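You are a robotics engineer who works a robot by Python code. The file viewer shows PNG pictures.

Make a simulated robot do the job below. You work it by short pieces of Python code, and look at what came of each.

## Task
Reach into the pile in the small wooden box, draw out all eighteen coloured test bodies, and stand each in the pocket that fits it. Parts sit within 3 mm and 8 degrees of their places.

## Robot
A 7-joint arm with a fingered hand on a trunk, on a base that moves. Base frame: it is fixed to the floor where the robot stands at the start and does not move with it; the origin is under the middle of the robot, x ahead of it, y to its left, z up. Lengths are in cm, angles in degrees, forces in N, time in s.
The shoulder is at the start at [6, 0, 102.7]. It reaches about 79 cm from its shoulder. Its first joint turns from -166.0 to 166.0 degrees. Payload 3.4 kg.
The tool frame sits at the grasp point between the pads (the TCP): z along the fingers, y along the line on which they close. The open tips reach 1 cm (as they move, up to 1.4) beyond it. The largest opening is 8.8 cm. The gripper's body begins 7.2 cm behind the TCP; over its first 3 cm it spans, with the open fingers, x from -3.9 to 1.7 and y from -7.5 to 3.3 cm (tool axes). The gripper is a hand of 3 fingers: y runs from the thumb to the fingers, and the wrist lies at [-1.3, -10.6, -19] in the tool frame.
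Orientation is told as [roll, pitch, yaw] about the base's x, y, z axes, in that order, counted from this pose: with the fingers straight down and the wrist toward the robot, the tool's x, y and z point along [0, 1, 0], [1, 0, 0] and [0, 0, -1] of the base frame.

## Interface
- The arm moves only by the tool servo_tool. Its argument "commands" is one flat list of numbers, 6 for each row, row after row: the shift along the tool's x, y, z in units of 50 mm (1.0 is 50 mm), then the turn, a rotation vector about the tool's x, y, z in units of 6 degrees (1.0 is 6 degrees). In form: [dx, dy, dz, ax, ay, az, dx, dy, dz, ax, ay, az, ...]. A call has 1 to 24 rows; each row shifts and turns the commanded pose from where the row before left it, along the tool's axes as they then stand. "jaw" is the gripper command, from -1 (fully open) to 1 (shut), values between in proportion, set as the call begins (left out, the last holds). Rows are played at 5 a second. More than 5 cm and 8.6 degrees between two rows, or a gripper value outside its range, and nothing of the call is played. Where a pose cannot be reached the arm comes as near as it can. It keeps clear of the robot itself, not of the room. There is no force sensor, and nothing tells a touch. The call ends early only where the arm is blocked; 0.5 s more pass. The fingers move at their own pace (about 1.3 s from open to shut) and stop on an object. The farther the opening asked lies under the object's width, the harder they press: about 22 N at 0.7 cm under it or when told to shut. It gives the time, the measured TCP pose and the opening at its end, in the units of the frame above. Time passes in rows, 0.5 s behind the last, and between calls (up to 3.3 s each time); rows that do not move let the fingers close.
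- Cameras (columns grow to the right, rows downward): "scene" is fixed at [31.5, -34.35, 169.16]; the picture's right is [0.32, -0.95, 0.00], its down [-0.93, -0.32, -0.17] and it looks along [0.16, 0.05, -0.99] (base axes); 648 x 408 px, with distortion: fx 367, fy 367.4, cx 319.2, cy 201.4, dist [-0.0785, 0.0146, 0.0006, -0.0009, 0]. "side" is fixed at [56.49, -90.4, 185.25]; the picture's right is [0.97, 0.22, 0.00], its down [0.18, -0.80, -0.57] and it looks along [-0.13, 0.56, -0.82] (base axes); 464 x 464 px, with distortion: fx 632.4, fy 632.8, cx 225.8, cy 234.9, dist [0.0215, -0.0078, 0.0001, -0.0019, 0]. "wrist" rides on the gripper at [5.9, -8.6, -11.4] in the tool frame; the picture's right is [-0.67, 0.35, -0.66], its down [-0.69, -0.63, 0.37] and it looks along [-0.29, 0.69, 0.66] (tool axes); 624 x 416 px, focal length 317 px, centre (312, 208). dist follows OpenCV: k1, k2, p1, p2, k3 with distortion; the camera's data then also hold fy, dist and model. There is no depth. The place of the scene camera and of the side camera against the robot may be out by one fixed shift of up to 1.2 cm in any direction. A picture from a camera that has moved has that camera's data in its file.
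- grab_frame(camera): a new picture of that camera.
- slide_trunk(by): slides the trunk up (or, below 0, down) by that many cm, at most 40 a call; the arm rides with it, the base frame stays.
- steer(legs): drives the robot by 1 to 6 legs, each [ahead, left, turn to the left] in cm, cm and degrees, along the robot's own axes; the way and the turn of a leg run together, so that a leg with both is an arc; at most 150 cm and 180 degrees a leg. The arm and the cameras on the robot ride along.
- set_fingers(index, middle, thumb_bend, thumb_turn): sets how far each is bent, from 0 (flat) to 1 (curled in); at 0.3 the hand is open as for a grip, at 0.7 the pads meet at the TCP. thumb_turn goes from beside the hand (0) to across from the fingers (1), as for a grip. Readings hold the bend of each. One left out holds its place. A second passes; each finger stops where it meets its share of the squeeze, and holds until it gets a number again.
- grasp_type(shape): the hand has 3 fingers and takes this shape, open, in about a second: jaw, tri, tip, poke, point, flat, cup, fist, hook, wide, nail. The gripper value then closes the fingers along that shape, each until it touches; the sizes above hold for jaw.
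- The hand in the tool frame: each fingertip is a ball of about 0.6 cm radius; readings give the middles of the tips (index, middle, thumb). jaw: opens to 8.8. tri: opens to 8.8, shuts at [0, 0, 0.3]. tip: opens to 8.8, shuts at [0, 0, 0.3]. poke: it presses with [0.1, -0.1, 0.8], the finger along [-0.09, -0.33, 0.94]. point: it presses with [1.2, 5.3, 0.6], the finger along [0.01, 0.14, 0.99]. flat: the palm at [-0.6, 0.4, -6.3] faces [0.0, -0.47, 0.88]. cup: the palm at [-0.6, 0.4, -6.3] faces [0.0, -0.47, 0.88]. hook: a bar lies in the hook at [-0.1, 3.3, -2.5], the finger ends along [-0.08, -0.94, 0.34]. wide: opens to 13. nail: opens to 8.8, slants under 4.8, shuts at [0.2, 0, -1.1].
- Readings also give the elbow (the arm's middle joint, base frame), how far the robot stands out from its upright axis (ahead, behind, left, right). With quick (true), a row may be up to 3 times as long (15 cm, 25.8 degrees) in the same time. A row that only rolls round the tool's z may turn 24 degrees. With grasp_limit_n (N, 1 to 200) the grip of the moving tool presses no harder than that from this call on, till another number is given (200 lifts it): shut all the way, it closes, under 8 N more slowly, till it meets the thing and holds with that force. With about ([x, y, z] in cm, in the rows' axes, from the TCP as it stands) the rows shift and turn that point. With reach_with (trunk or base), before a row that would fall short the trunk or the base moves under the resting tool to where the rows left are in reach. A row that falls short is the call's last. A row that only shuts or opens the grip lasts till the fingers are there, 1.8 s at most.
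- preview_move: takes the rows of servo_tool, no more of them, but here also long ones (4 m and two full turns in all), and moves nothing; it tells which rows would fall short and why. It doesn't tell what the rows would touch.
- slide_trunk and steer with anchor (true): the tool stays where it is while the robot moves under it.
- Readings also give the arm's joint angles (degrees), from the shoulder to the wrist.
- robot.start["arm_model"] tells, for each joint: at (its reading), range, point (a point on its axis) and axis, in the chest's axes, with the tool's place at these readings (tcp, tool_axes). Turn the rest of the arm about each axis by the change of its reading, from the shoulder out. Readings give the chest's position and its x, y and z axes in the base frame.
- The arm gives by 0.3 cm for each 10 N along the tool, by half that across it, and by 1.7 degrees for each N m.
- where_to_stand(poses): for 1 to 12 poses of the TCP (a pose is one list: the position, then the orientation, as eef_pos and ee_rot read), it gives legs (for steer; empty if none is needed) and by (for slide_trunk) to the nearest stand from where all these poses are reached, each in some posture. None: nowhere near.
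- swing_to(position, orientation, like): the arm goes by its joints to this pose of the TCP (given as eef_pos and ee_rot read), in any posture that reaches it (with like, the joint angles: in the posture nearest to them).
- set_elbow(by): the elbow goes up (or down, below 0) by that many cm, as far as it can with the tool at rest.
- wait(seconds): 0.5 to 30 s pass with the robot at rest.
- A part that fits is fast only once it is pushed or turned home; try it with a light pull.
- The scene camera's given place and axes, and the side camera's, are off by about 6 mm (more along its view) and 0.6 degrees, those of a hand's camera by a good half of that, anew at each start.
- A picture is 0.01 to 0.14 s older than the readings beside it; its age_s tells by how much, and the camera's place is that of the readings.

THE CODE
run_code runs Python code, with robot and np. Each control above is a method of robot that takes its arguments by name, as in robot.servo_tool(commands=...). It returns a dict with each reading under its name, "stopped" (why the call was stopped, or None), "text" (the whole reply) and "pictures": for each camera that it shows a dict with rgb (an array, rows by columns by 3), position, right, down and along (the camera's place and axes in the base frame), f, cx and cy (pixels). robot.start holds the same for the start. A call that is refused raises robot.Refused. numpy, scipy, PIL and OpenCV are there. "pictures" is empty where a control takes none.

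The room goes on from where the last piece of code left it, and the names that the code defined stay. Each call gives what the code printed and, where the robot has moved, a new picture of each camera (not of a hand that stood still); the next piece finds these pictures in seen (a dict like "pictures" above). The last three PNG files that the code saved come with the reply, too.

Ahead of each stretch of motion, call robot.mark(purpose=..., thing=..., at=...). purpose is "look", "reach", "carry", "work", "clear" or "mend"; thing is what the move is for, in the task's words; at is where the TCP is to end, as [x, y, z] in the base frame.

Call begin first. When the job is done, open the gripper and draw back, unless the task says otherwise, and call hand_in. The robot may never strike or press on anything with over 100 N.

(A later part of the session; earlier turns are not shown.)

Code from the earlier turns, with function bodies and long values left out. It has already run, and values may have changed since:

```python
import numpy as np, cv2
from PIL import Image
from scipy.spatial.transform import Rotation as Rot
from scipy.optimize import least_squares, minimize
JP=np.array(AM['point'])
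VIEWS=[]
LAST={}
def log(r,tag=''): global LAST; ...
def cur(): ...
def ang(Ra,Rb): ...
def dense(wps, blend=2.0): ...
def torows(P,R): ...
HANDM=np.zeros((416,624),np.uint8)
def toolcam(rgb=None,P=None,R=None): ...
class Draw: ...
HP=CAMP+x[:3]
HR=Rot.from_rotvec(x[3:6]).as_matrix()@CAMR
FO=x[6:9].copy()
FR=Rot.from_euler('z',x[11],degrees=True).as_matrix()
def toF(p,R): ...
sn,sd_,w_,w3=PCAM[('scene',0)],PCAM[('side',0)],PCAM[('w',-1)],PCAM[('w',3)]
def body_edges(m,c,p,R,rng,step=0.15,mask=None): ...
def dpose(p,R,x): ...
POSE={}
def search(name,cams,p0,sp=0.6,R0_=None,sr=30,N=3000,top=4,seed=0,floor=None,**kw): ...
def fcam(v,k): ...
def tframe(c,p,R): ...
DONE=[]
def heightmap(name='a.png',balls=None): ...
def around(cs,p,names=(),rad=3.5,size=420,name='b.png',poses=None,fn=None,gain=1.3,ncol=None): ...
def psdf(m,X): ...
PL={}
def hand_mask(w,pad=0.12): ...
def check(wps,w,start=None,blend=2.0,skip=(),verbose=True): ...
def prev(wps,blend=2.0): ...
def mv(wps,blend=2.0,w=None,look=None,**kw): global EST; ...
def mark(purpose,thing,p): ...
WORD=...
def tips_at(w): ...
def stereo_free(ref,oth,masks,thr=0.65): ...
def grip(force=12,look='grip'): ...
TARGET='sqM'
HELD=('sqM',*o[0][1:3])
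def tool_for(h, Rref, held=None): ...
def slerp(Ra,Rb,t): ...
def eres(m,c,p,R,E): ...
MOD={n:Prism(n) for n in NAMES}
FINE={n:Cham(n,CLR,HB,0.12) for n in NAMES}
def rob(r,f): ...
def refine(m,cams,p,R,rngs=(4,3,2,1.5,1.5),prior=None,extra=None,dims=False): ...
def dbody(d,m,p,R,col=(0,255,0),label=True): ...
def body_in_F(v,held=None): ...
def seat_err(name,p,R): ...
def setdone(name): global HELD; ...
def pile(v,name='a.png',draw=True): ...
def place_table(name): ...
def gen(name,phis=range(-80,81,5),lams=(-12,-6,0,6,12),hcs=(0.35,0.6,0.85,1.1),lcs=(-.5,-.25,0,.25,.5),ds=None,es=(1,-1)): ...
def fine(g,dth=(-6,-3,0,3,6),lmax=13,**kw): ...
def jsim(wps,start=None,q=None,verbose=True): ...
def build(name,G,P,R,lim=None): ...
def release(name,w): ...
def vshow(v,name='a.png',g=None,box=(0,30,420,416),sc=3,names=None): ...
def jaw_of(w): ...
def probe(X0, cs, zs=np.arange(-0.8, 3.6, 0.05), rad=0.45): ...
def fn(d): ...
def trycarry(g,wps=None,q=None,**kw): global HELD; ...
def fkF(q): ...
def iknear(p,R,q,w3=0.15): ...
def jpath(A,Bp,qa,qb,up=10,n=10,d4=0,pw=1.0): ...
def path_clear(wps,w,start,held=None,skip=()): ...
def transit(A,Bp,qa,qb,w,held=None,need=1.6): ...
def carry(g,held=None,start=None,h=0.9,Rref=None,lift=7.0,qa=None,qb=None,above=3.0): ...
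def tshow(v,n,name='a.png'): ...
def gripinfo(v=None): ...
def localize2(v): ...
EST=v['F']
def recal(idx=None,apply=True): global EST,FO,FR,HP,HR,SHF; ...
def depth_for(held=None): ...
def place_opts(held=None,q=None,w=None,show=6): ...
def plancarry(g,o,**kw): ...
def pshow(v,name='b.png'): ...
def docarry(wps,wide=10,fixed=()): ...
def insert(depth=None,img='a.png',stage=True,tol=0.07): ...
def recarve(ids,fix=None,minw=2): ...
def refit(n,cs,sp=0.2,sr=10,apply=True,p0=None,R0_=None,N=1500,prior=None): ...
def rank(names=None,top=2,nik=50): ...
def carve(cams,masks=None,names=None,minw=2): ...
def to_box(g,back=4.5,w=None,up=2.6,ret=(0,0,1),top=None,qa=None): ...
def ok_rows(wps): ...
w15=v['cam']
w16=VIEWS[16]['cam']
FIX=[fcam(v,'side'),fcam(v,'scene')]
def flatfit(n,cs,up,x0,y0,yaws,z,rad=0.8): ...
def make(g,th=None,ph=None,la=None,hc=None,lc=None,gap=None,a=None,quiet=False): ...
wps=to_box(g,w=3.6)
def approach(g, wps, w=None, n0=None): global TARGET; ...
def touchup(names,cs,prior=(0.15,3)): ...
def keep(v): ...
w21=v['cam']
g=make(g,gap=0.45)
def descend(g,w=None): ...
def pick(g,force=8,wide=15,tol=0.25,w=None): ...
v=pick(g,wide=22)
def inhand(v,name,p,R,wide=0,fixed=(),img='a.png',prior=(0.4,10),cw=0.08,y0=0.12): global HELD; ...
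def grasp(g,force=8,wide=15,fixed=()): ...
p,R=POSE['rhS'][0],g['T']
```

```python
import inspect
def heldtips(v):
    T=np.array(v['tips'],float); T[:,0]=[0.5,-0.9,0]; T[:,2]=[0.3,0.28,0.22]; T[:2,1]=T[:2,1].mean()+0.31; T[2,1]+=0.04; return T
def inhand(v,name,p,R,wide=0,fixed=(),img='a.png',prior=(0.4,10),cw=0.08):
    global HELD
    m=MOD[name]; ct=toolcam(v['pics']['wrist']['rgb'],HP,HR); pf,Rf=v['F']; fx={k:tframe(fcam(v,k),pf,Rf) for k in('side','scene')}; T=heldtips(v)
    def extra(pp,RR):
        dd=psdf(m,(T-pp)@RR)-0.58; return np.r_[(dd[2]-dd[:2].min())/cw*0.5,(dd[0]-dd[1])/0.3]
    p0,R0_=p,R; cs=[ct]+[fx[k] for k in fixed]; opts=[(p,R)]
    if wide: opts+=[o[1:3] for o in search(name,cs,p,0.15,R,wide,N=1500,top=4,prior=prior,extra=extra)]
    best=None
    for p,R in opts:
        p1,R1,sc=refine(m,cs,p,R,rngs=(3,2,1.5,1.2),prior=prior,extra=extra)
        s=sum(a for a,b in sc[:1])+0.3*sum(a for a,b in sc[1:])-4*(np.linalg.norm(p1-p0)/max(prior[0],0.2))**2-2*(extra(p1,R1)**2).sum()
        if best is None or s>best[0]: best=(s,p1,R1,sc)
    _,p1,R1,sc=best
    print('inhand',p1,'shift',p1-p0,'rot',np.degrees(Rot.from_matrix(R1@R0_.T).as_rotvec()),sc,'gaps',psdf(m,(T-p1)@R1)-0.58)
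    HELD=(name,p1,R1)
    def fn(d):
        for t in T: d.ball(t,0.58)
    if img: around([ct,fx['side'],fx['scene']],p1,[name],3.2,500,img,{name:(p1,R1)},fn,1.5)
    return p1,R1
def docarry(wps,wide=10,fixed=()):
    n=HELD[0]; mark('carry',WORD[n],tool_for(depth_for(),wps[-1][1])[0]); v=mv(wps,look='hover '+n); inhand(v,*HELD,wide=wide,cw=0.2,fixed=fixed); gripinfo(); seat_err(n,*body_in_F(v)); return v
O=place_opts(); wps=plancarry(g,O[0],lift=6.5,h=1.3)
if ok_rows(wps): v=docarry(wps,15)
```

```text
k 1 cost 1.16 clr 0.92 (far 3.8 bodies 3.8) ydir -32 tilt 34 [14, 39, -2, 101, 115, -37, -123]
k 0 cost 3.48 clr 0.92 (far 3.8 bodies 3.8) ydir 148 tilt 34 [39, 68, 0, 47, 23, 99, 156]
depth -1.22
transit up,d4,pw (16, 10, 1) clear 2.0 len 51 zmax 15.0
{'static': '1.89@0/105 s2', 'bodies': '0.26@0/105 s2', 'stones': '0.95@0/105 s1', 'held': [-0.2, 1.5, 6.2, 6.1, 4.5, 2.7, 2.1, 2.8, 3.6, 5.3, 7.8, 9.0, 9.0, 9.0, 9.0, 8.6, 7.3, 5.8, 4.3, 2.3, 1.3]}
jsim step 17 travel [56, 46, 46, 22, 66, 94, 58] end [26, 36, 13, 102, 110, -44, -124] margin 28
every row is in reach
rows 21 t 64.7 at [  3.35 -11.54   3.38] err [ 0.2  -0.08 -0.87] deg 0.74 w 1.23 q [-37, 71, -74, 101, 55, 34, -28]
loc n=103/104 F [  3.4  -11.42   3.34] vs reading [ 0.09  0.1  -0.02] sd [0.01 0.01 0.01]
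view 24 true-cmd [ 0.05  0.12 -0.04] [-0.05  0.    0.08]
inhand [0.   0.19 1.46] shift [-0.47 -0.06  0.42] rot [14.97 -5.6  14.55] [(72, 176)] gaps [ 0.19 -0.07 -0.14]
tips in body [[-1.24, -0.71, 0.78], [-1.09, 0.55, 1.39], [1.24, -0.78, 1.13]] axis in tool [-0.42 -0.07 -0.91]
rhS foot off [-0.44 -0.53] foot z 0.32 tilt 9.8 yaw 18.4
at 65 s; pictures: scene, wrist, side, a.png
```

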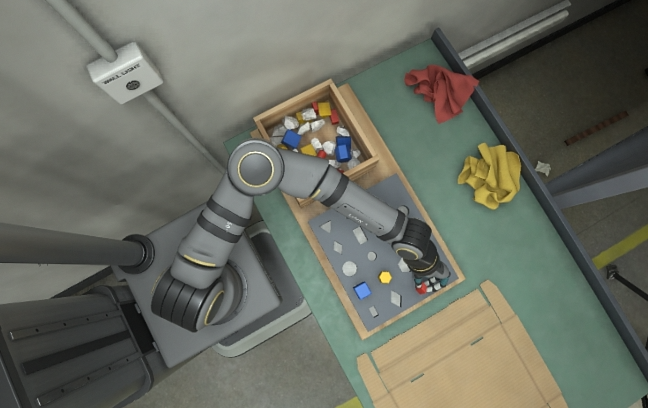

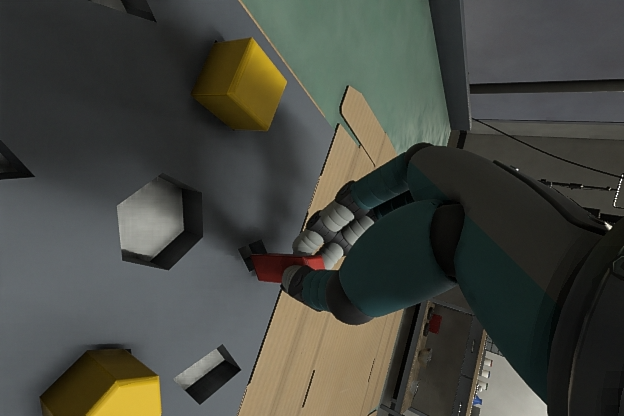

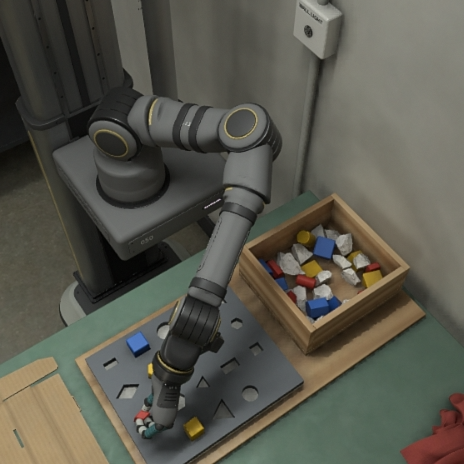

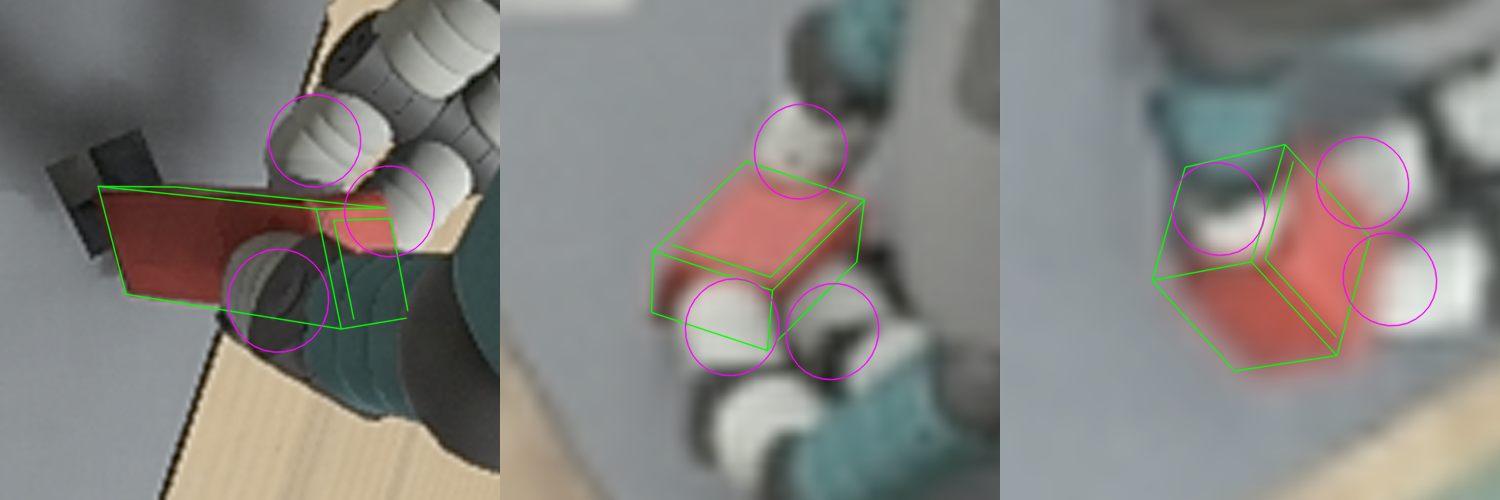

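```python
print(LAST['text']); 
inhand(v,*HELD,wide=20,cw=0.2,fixed=['side','scene'],prior=(0.5,20)); gripinfo(); seat_err('rhS',*body_in_F(v))
d=Draw(toolcam(v['pics']['wrist']['rgb'],HP,HR),(230,225,350,305),9,1.8); im=d.im.copy(); dbody(d,MOD['rhS'],*HELD[1:],label=False); Image.fromarray(np.vstack([im,d.im])).save('b.png')
```

```text
time: 64.7
eef_pos: [34.59, -58.71, 82.72]
ee_rot: [-32.3, 10.3, -74.1]
width: 1.23
shape: jaw
bend: [0.69, 0.66, 0.64, 1.0]
fingertips: [[0.5, 0.86, 0.31], [-0.91, 1.06, 0.31], [0.15, -0.95, 0.22]]
joint angles: [-37.2, 71.2, -73.6, 101.1, 55.3, 34.0, -27.7]
elbow: [43.08, -19.1, 110.11]
joints allow a turn about the tool's z of: [110.0, -110.0]
trunk travel left (down, up): [-50.0, 9.0]
robot x, y, heading: [14.28, -9.97, -41.3]
stands out: [53.8, 27.9, 27.0, 27.1]
chest position: [14.26, -10.03, 102.68]
chest axes: [[0.7474, -0.6643, 0.0], [0.6643, 0.7474, -0.0006], [0.0004, 0.0004, 1.0]]
inhand [0.01 0.21 1.47] shift [0.   0.02 0.01] rot [ 1.83 -0.36  1.6 ] [(72, 176), (48, 179), (49, 179)] gaps [ 0.16 -0.1  -0.11]
tips in body [[-1.19, -0.76, 0.82], [-1.07, 0.52, 1.41], [1.3, -0.73, 1.12]] axis in tool [-0.41 -0.05 -0.91]
rhS foot off [-0.46 -0.53] foot z 0.31 tilt 10.8 yaw 20.5
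at 65 s; pictures: a.png, b.png
```

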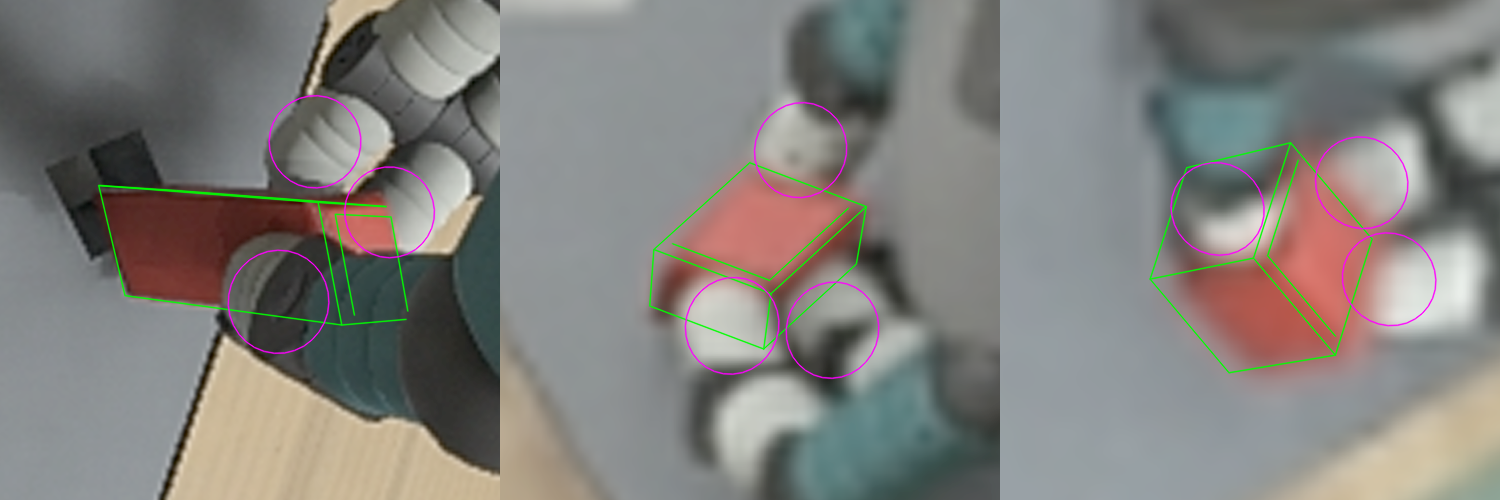

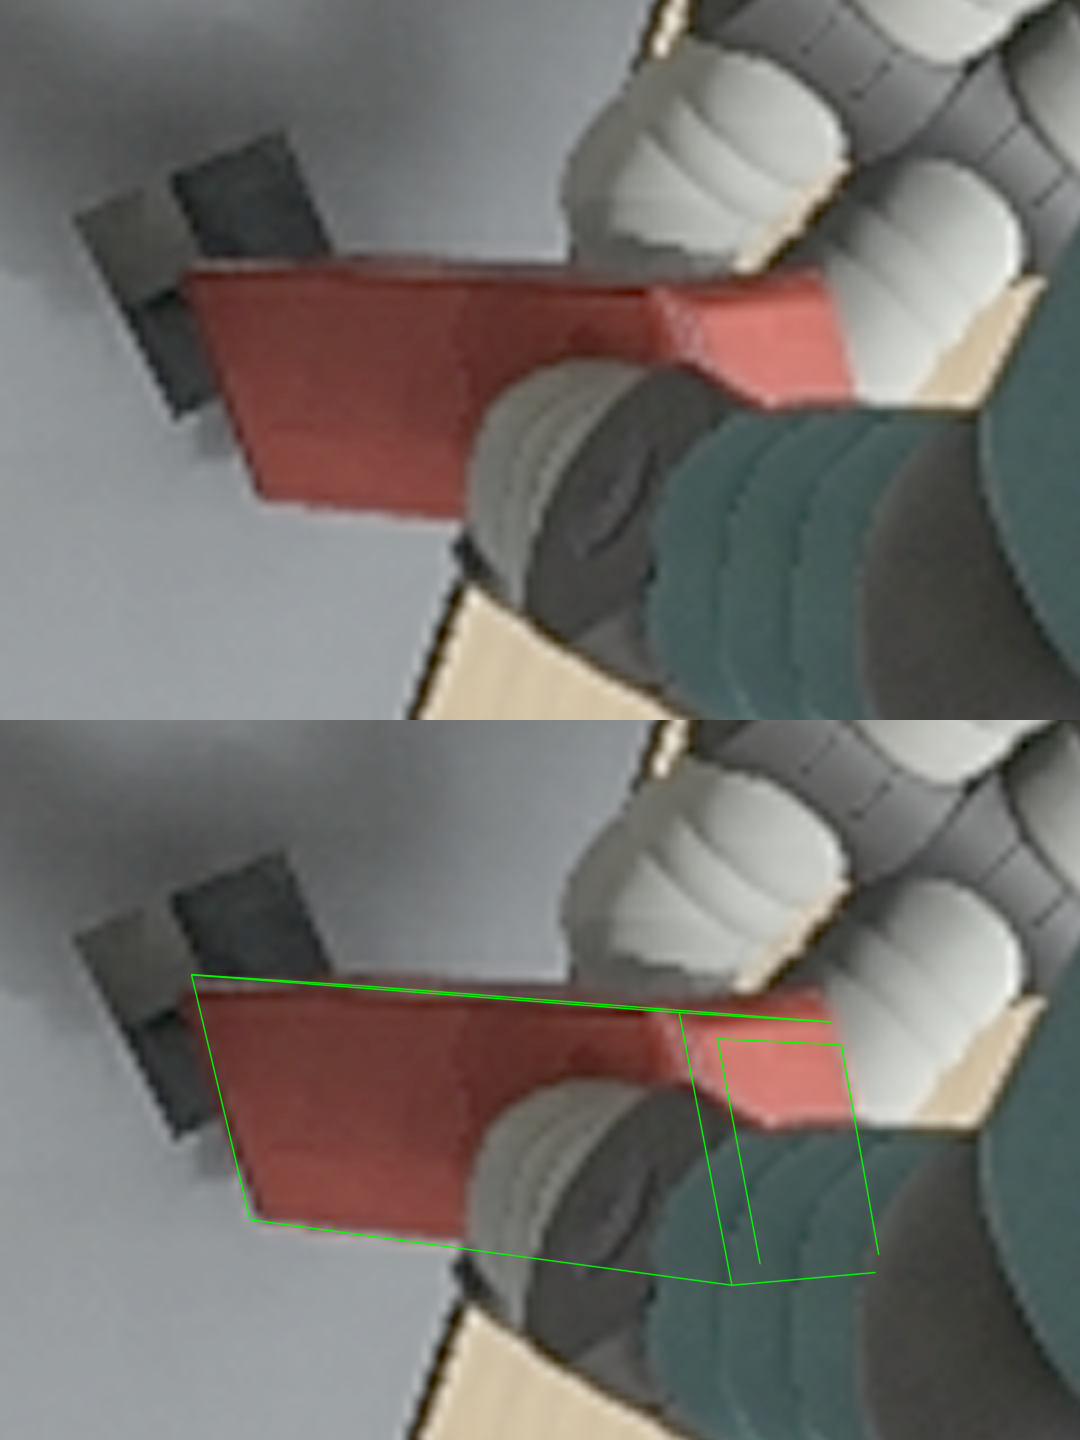

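```python
def clickfit(v,uvs,edge_uvs=(),fixed=('side','scene'),cw=0.2,tries=30):
    global HELD
    n,p0,R0_=HELD; m=FINE[n]; ct=toolcam(v['pics']['wrist']['rgb'],HP,HR); fx=[tframe(fcam(v,k),*v['F']) for k in fixed]; T=heldtips(v); uvs=np.array(uvs); out=[]; rs=np.random.default_rng(0)
    for t in range(tries):
        p,R=dpose(p0,R0_,rs.normal(0,1,6)*[.1,.1,.1,.1,.1,.1]*(t>0))
        for it in range(3):
            vis,_=m.edges(R.T@(ct.p-p)); f=m.N@(R.T@(ct.p-p))>m.h; vi=np.unique(m.E[f[m.E[:,2]]|f[m.E[:,3]],:2]); j=vi[np.linalg.norm(ct.proj(m.V[vi]@R.T+p)[None]-uvs[:,None],axis=-1).argmin(1)]
            Es=[body_edges(m,c,p,R,1.3,0.3) for c in fx]+[body_edges(m,ct,p,R,2,0.15)]
            def res(x):
                pp,RR=dpose(p,R,x); dd=psdf(MOD[n],(T-pp)@RR)-0.58
                return np.concatenate([(ct.proj(m.V[j]@RR.T+pp)-uvs).ravel()*2,[(dd[2]-dd[:2].min())/cw*.5]]+[rob(eres(m,c,pp,RR,E),0.5)*0.6 for c,E in zip(fx+[ct],Es)])
            o=least_squares(res,np.zeros(6),max_nfev=15); p,R=dpose(p,R,o.x)
        out.append((np.abs(ct.proj(m.V[j]@R.T+p)-uvs).mean()-0.01*sum(len(E[0]) for E in Es),p,R,j))
    out.sort(key=lambda a:a[0]); 
    for c,p,R,j in out[:4]: print('%.2f'%c,p,np.degrees(Rot.from_matrix(R@R0_.T).as_rotvec()),j)
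    HELD=(n,*out[0][1:3])
clickfit(v,[d.inv(a) for a in[(186,272),(260,500),(648,290),(825,270)]])
inhand(v,*HELD,cw=0.2,fixed=['side','scene'],prior=(0.05,1.5)); gripinfo(); seat_err('rhS',*body_in_F(v))
d=Draw(toolcam(v['pics']['wrist']['rgb'],HP,HR),(230,225,350,305),9,1.8); dbody(d,MOD['rhS'],*HELD[1:],label=False); d.save('b.png')
```

```text
-0.86 [0.05 0.25 1.44] [-2.6  -3.38 -4.52] [11  8  7  6]
-0.86 [0.05 0.25 1.44] [-2.59 -3.38 -4.51] [11  8  7  6]
-0.86 [0.05 0.25 1.44] [-2.56 -3.39 -4.48] [11  8  7  6]
-0.85 [0.05 0.25 1.44] [-2.54 -3.4  -4.44] [11  8  7  6]
inhand [0.03 0.23 1.45] shift [-0.02 -0.02  0.01] rot [-0.09  2.62 -0.71] [(73, 176), (47, 179), (57, 179)] gaps [ 0.11 -0.1  -0.12]
tips in body [[-1.23, -0.6, 0.81], [-0.98, 0.66, 1.39], [1.25, -0.83, 1.13]] axis in tool [-0.41 -0.06 -0.91]
rhS foot off [-0.41 -0.53] foot z 0.32 tilt 10.8 yaw 14.6
at 65 s; pictures: a.png, b.png
```

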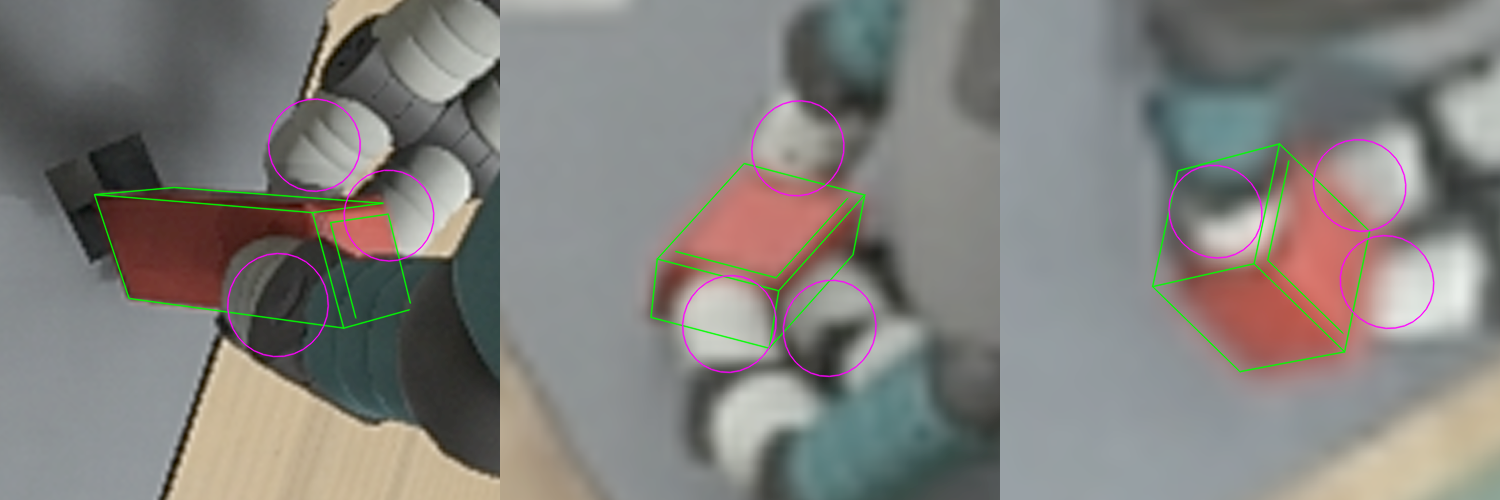

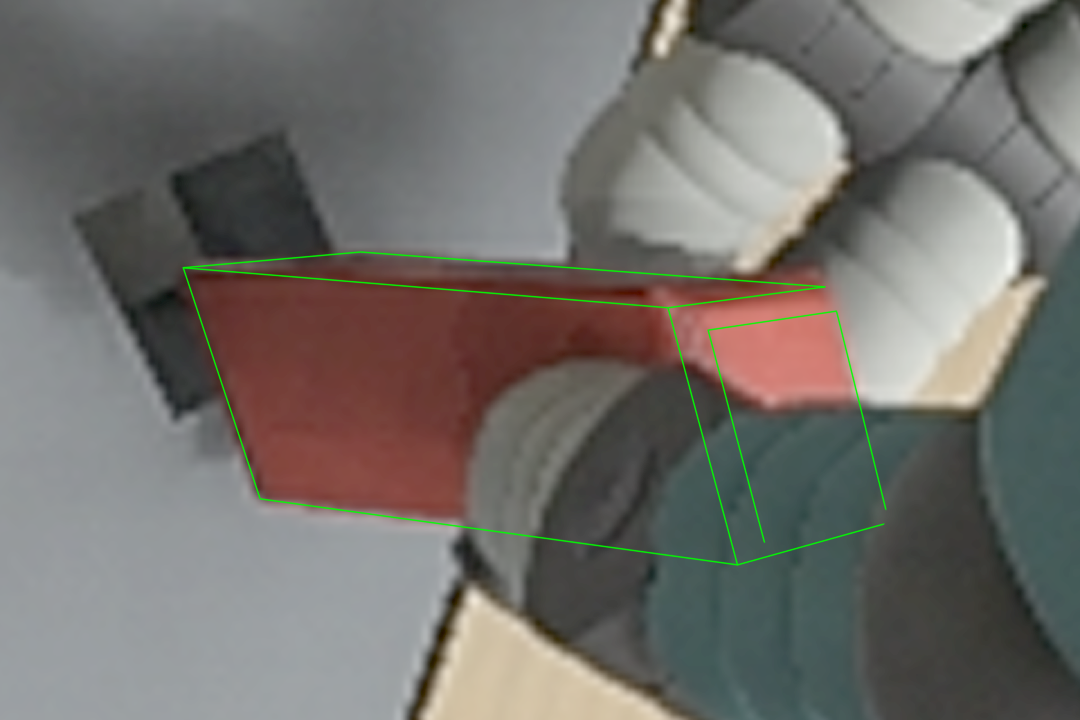

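```python
clickfit(v,[d.inv(a) for a in[(186,272),(260,500),(648,290),(825,270)]],tries=5); seat_err('rhS',*body_in_F(v)); gripinfo()
ct=toolcam(v['pics']['wrist']['rgb'],HP,HR); d=Draw(ct,(230,225,350,305),9,1.8); dbody(d,MOD['rhS'],*HELD[1:],label=False)
E=body_edges(FINE['rhS'],ct,*HELD[1:],2,0.12); d.dots(E[3],(255,255,0),3); d.save('b.png')
around([tframe(fcam(v,k),*v['F']) for k in('side','scene')],HELD[1],['rhS'],2.6,600,'a.png',{'rhS':HELD[1:]},gain=1.3);
```

```text
-0.85 [0.05 0.25 1.44] [ 0.09 -2.63  0.71] [11  8  7  6]
-0.84 [0.05 0.25 1.44] [ 0.09 -2.62  0.72] [11  8  7  6]
-0.84 [0.05 0.25 1.44] [ 0.09 -2.62  0.72] [11  8  7  6]
-0.84 [0.05 0.25 1.44] [ 0.09 -2.62  0.72] [11  8  7  6]
rhS foot off [-0.43 -0.6 ] foot z 0.33 tilt 12.9 yaw 14.7
tips in body [[-1.19, -0.55, 0.84], [-0.96, 0.73, 1.37], [1.29, -0.74, 1.15]] axis in tool [-0.36 -0.06 -0.93]
at 65 s; pictures: b.png, a.png
```

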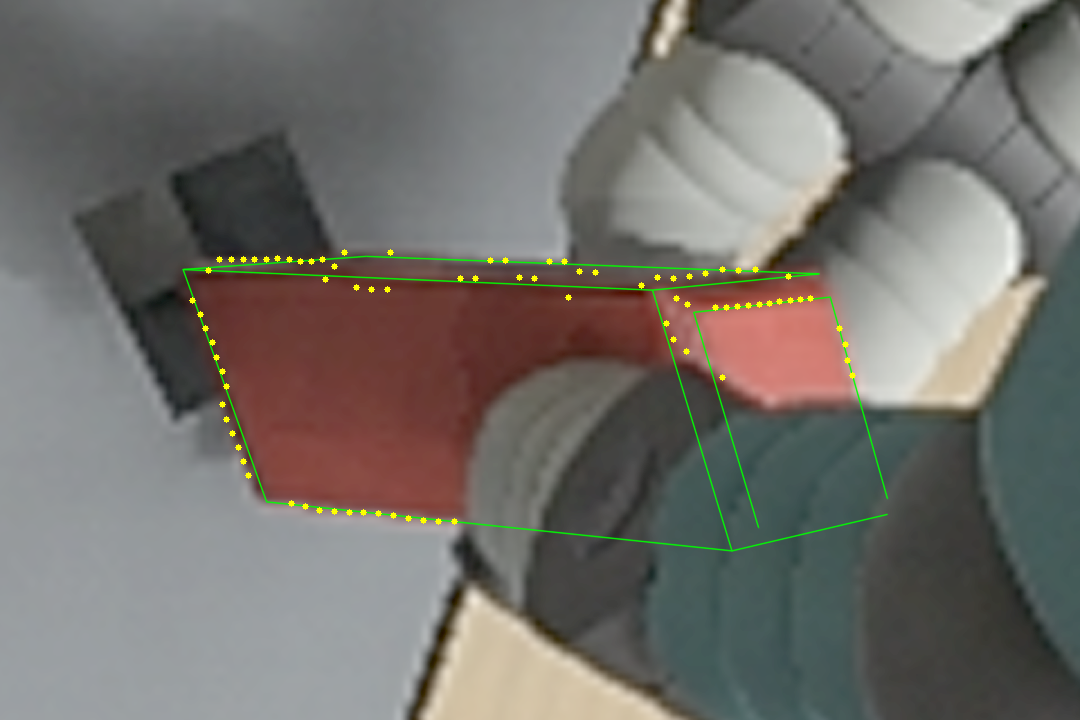

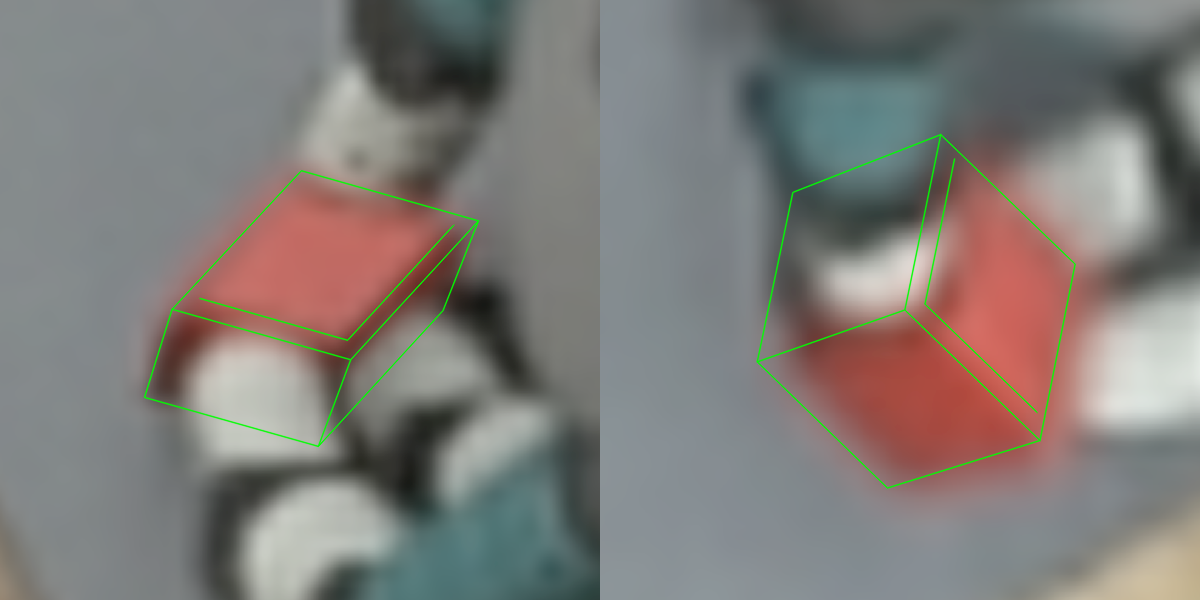

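```python
def hshow(v,name='b.png'):
    ct=toolcam(v['pics']['wrist']['rgb'],HP,HR); d=Draw(ct,(230,215,350,325),6,1.8); dbody(d,MOD[HELD[0]],*HELD[1:],label=False)
    fx=around([tframe(fcam(v,k),*v['F']) for k in('side','scene')],HELD[1],[HELD[0]],2.8,330,None,{HELD[0]:HELD[1:]},gain=1.3,ncol=1); Image.fromarray(np.hstack([d.im,fx])).save(name)
P1,R1=tool_for(0.5,EST[1]); wps=[(EST[0]*0.7+P1*0.3+[0,0,0.6],slerp(EST[1],R1,0.3),0.8),(P1,R1,0.8)]; check(wps,1.3,blend=1); prev(wps)
v=mv(wps,blend=1,look='mouth rhS'); seat_err('rhS',*body_in_F(v)); hshow(v)
```

```text
{'static': '2.13@0/20 s0', 'bodies': '3.80@0/20 s68', 'stones': '28.38@0/20 s26', 'held': [0.6, 0.7, 0.6, 0.5]}
every row is in reach
rows 4 t 67.0 at [  2.94 -11.26   3.73] err [-0.14 -0.12  0.07] deg 0.62 w 1.23 q [-16, 36, -45, 115, 73, 7, -77]
loc n=123/126 F [  2.91 -11.2    3.83] vs reading [-0.03  0.02  0.02] sd [0.01 0.01 0.01]
view 25 true-cmd [-0.16 -0.06  0.16] [-0.09  0.2  -0.26]
rhS foot off [-0.17 -0.07] foot z 0.66 tilt 0.2 yaw 0.3
at 67 s; pictures: scene, wrist, side, b.png
```

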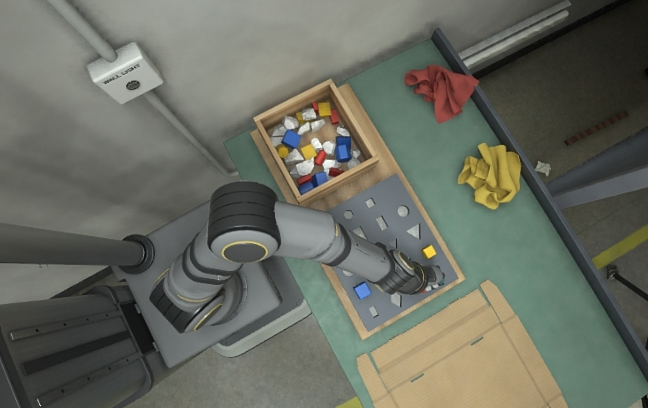

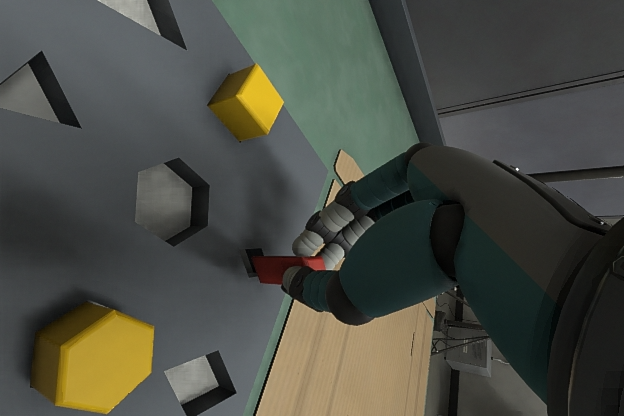

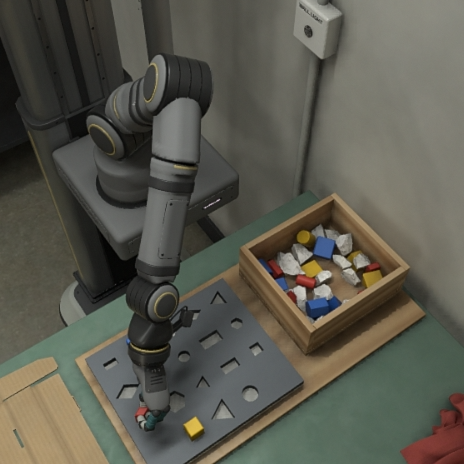

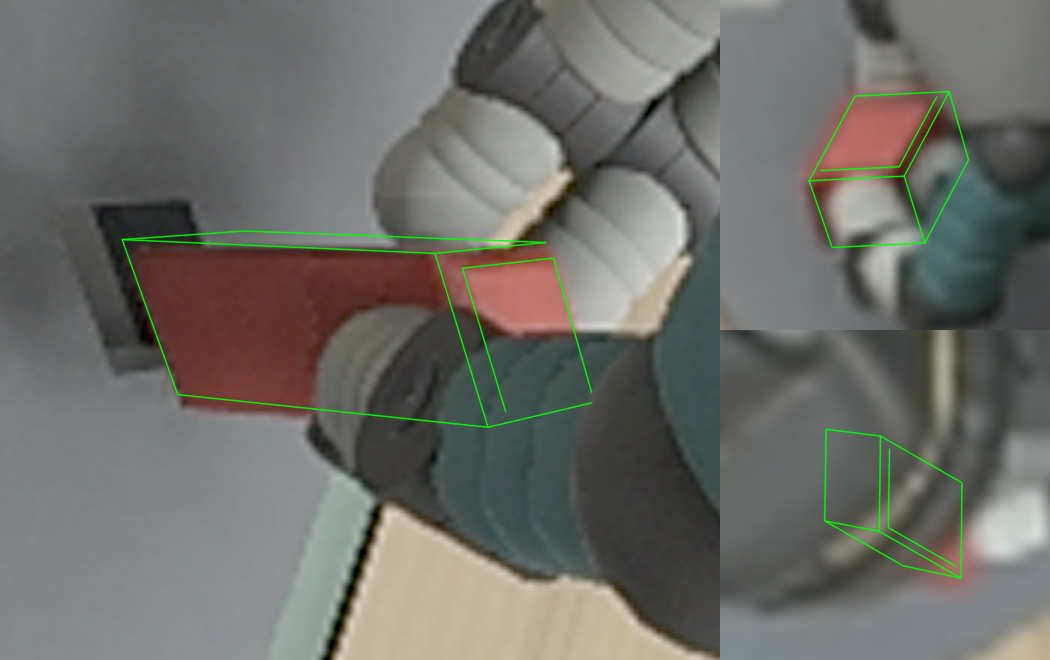

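```python
def h6(x,y): return np.array([230+(x+.5)/6-.5,215+(y+.5)/6-.5])
clickfit(v,[h6(*a) for a in[(127,248),(182,408),(436,257),(548,247)]],tries=5,fixed=('side',)); seat_err('rhS',*body_in_F(v))
P1,R1=tool_for(0.22,EST[1]); v=mv([(P1,R1,0.5)],blend=1,look='mouth rhS'); seat_err('rhS',*body_in_F(v)); hshow(v)
```

```text
-0.71 [-0.02  0.2   1.44] [ 0.9  -1.22  1.04] [11  8  7  6]
-0.71 [-0.02  0.2   1.44] [ 0.9  -1.22  1.04] [11  8  7  6]
-0.42 [0.13 0.05 1.21] [-0.84 -6.25  3.29] [11  8  3  2]
-0.42 [0.13 0.05 1.21] [-0.84 -6.25  3.29] [11  8  3  2]
rhS foot off [-0.26 -0.16] foot z 0.69 tilt 1.6 yaw 1.5
rows 2 t 68.5 at [  3.16 -11.25   3.3 ] err [ 0.06 -0.15 -0.07] deg 0.31 w 1.23 q [-6, 32, -33, 116, 84, 3, -93]
loc n=122/122 F [  3.11 -11.1    3.42] vs reading [ 0.02  0.12 -0.  ] sd [0.01 0.01 0.02]
view 26 true-cmd [0.   0.01 0.06] [ 0.13 -0.22 -0.13]
rhS foot off [0.02 0.02] foot z 0.28 tilt 0.3 yaw 0.1
at 68 s; pictures: scene, wrist, side, b.png
```

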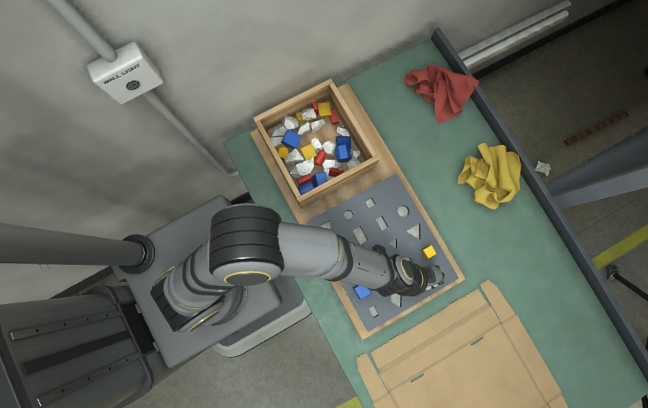

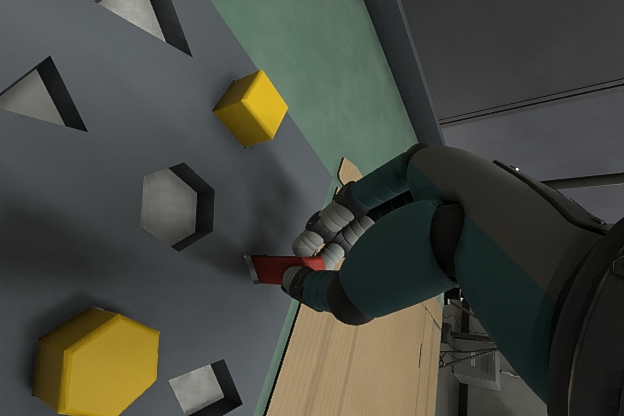

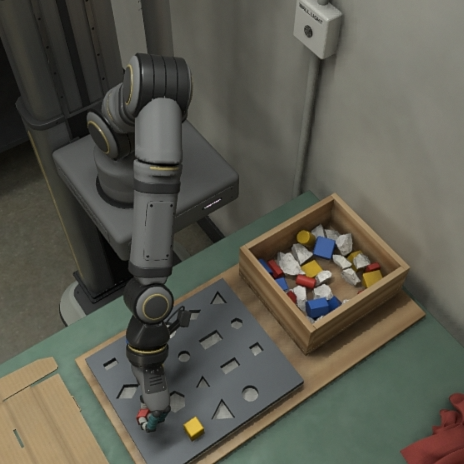

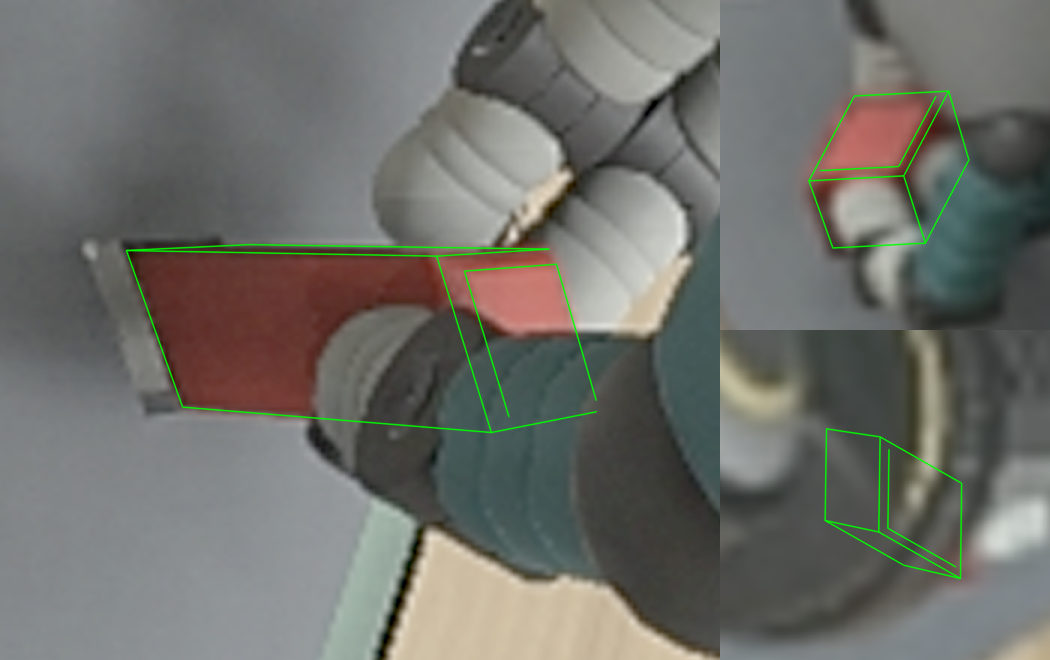

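```python
P2,R2=tool_for(-1.2,EST[1]); v=mv([(P2,R2,0.45)],blend=1,look='in rhS'); seat_err('rhS',*body_in_F(v)); hshow(v)
```

```text
rows 4 t 69.9 at [  3.21 -11.14   2.  ] err [ 0.11 -0.04  0.05] deg 0.36 w 1.23 q [12, 30, -13, 115, 76, -5, -91]
loc n=105/111 F [  3.07 -11.03   1.94] vs reading [-0.04  0.07 -0.07] sd [0.01 0.01 0.01]
view 27 true-cmd [-0.03  0.08 -0.01] [ 0.17  0.11 -0.02]
rhS foot off [-0.04  0.09] foot z -1.21 tilt 0.2 yaw 0.0
at 70 s; pictures: scene, wrist, side, b.png
```

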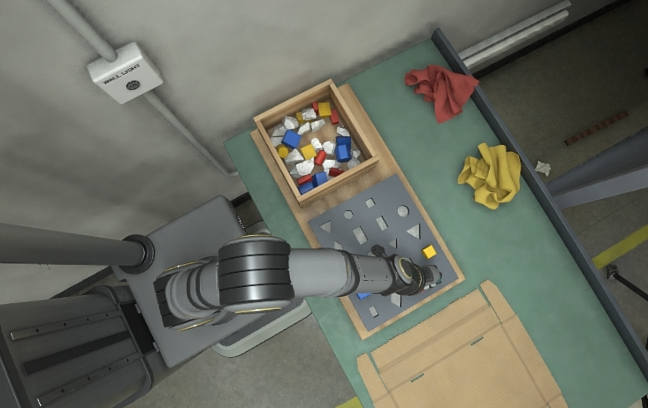

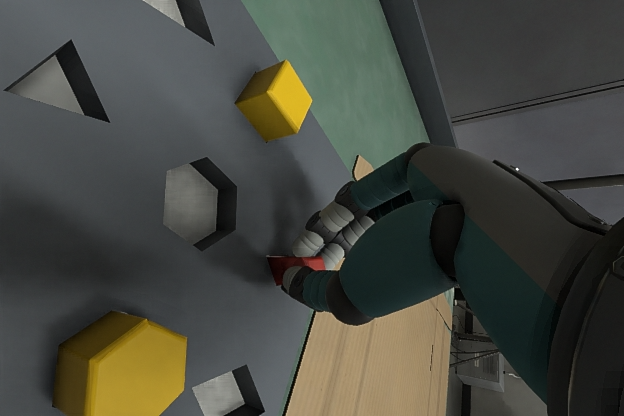

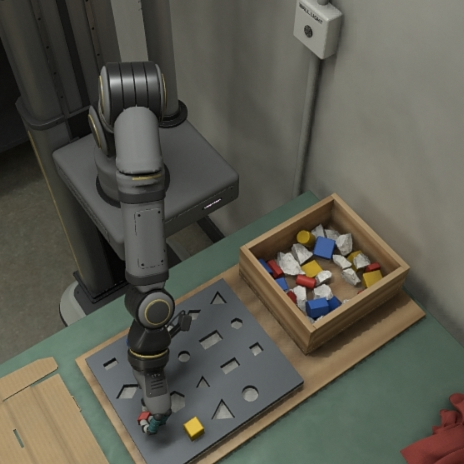

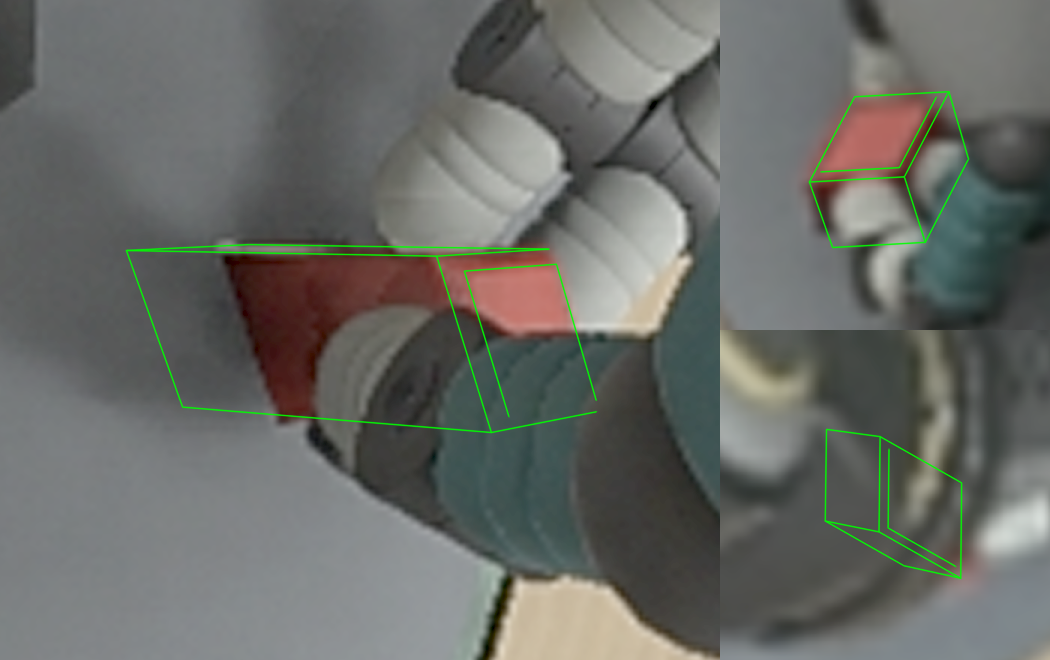

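```python
setdone('rhS'); FIX=[fcam(v,'side'),fcam(v,'scene')]; w22=VIEWS[22]['cam']
stereo_free(w21,[w22,w3],[VIEWS[22]['hm'],HANDM]); stereo_free(w22,[w21],[VIEWS[21]['hm']])
import io,contextlib
recal(); SHF=FR.T@(np.array([14.22,-10.04,102.62])+np.array(LAST['chest axes']).T@JP[1]-FO); EST=v['F']
recarve([3,8,15,16,21,22]); pile(v); heightmap('b.png')
rank(['cirS','hexL','triS','recL','cirM','recM'],top=3)
```

```text
he [ 0.14 -0.09 -0.13] [ 0.32  0.46 -0.1 ] F [ 39.87 -47.93  79.39   0.04   0.01 -42.51] s 0.9980 sd [0.02 0.03 0.03]
rms [0.05 0.05 0.05 0.06 0.12 0.11] [-1.13  0.75 -0.22 -0.74  1.42 -3.88 -0.04 -0.55 -0.26 -0.79]
cirS s-1.29 G [0.0, -60.0, 6.0, 1.1, 0.15] w1.93 ang [17.0, 23.0] clr [ 0.76 -0.13 -0.6 ] pc0.62 dz0.00 tilt33 ydir128>100 [-19, 64, 0, 56, 19, 95, -100] [11, 48, -38, 124, 93, 92, 122]
cirS s-1.32 G [0.0, -65.0, 6.0, 1.1, 0.3] w1.90 ang [20.0, 27.0] clr [ 0.32  0.16 -0.47] pc0.22 dz0.00 tilt26 ydir128>100 [-13, 66, 3, 56, 26, 97, -110] [13, 51, -37, 124, 95, 96, 117]
cirS s-1.38 G [0.0, -65.0, 6.0, 1.1, 0.15] w1.94 ang [15.0, 21.0] clr [ 1.02 -0.1  -0.63] pc0.26 dz0.00 tilt28 ydir128>100 [-18, 59, 1, 64, 19, 88, -103] [23, 46, -27, 124, 89, 88, 116]
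hexL s-2.68 G [0.0, 55.0, -12.0, 0.35, -0.15] w3.35 ang [12.0, 14.0] clr [ 0.15 -0.33 -1.29] pc0.36 dz0.21 tilt34 ydir168>-10 [36, 59, 59, 97, -27, 56, -154] [59, 56, 11, 96, 76, 62, -86]
triS s-1.59 G [0.0, 60.0, 0.0, 1.1, -0.75] w0.77 ang [30.0, 30.0] clr [ 1.15  0.26 -0.87] pc0.25 dz0.00 tilt30 ydir43>0 [-20, 19, 3, 144, 17, -35, -47] [43, 56, -1, 94, 76, 71, -77]
triS s-1.92 G [0.0, 60.0, -6.0, 1.1, -0.75] w0.79 ang [35.0, 35.0] clr [ 0.79  0.24 -0.97] pc0.62 dz0.00 tilt32 ydir46>-5 [-15, 21, 6, 146, 6, -44, -41] [52, 54, 9, 100, 77, 64, -82]
triS s-2.11 G [0.0, 50.0, 12.0, 1.1, 0.15] w1.80 ang [40.0, 40.0] clr [ 0.82 -0.22 -0.89] pc0.55 dz0.00 tilt40 ydir35>-111 [-35, 25, 0, 136, 58, -37, -78] [-21, 36, -17, 128, 85, -41, 50]
recL none (clearance)
cirM s-0.35 G [0.0, -15.0, -12.0, 1.1, 0.15] w2.64 ang [25.0, 31.0] clr [ 0.56  0.57 -0.47] pc0.75 dz0.00 tilt23 ydir-73>-57 [-7, 32, 38, 111, 145, -60, -44] [-4, 46, 9, 92, 110, -63, -68]
cirM s-0.36 G [0.0, -20.0, -12.0, 1.1, 0.15] w2.65 ang [24.0, 30.0] clr [ 0.51  0.59 -0.47] pc0.65 dz0.00 tilt25 ydir-72>-56 [-10, 34, 35, 108, 148, -63, -51] [-6, 49, 8, 88, 112, -66, -74]
cirM s-0.38 G [0.0, -10.0, -12.0, 1.1, 0.15] w2.63 ang [25.0, 31.0] clr [ 0.51  0.55 -0.46] pc0.88 dz0.00 tilt22 ydir-74>-58 [-21, 26, 22, 115, 152, -53, -44] [-14, 44, -4, 97, 115, -53, -65]
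recM none (clearance)
at 70 s; pictures: a.png, b.png
```

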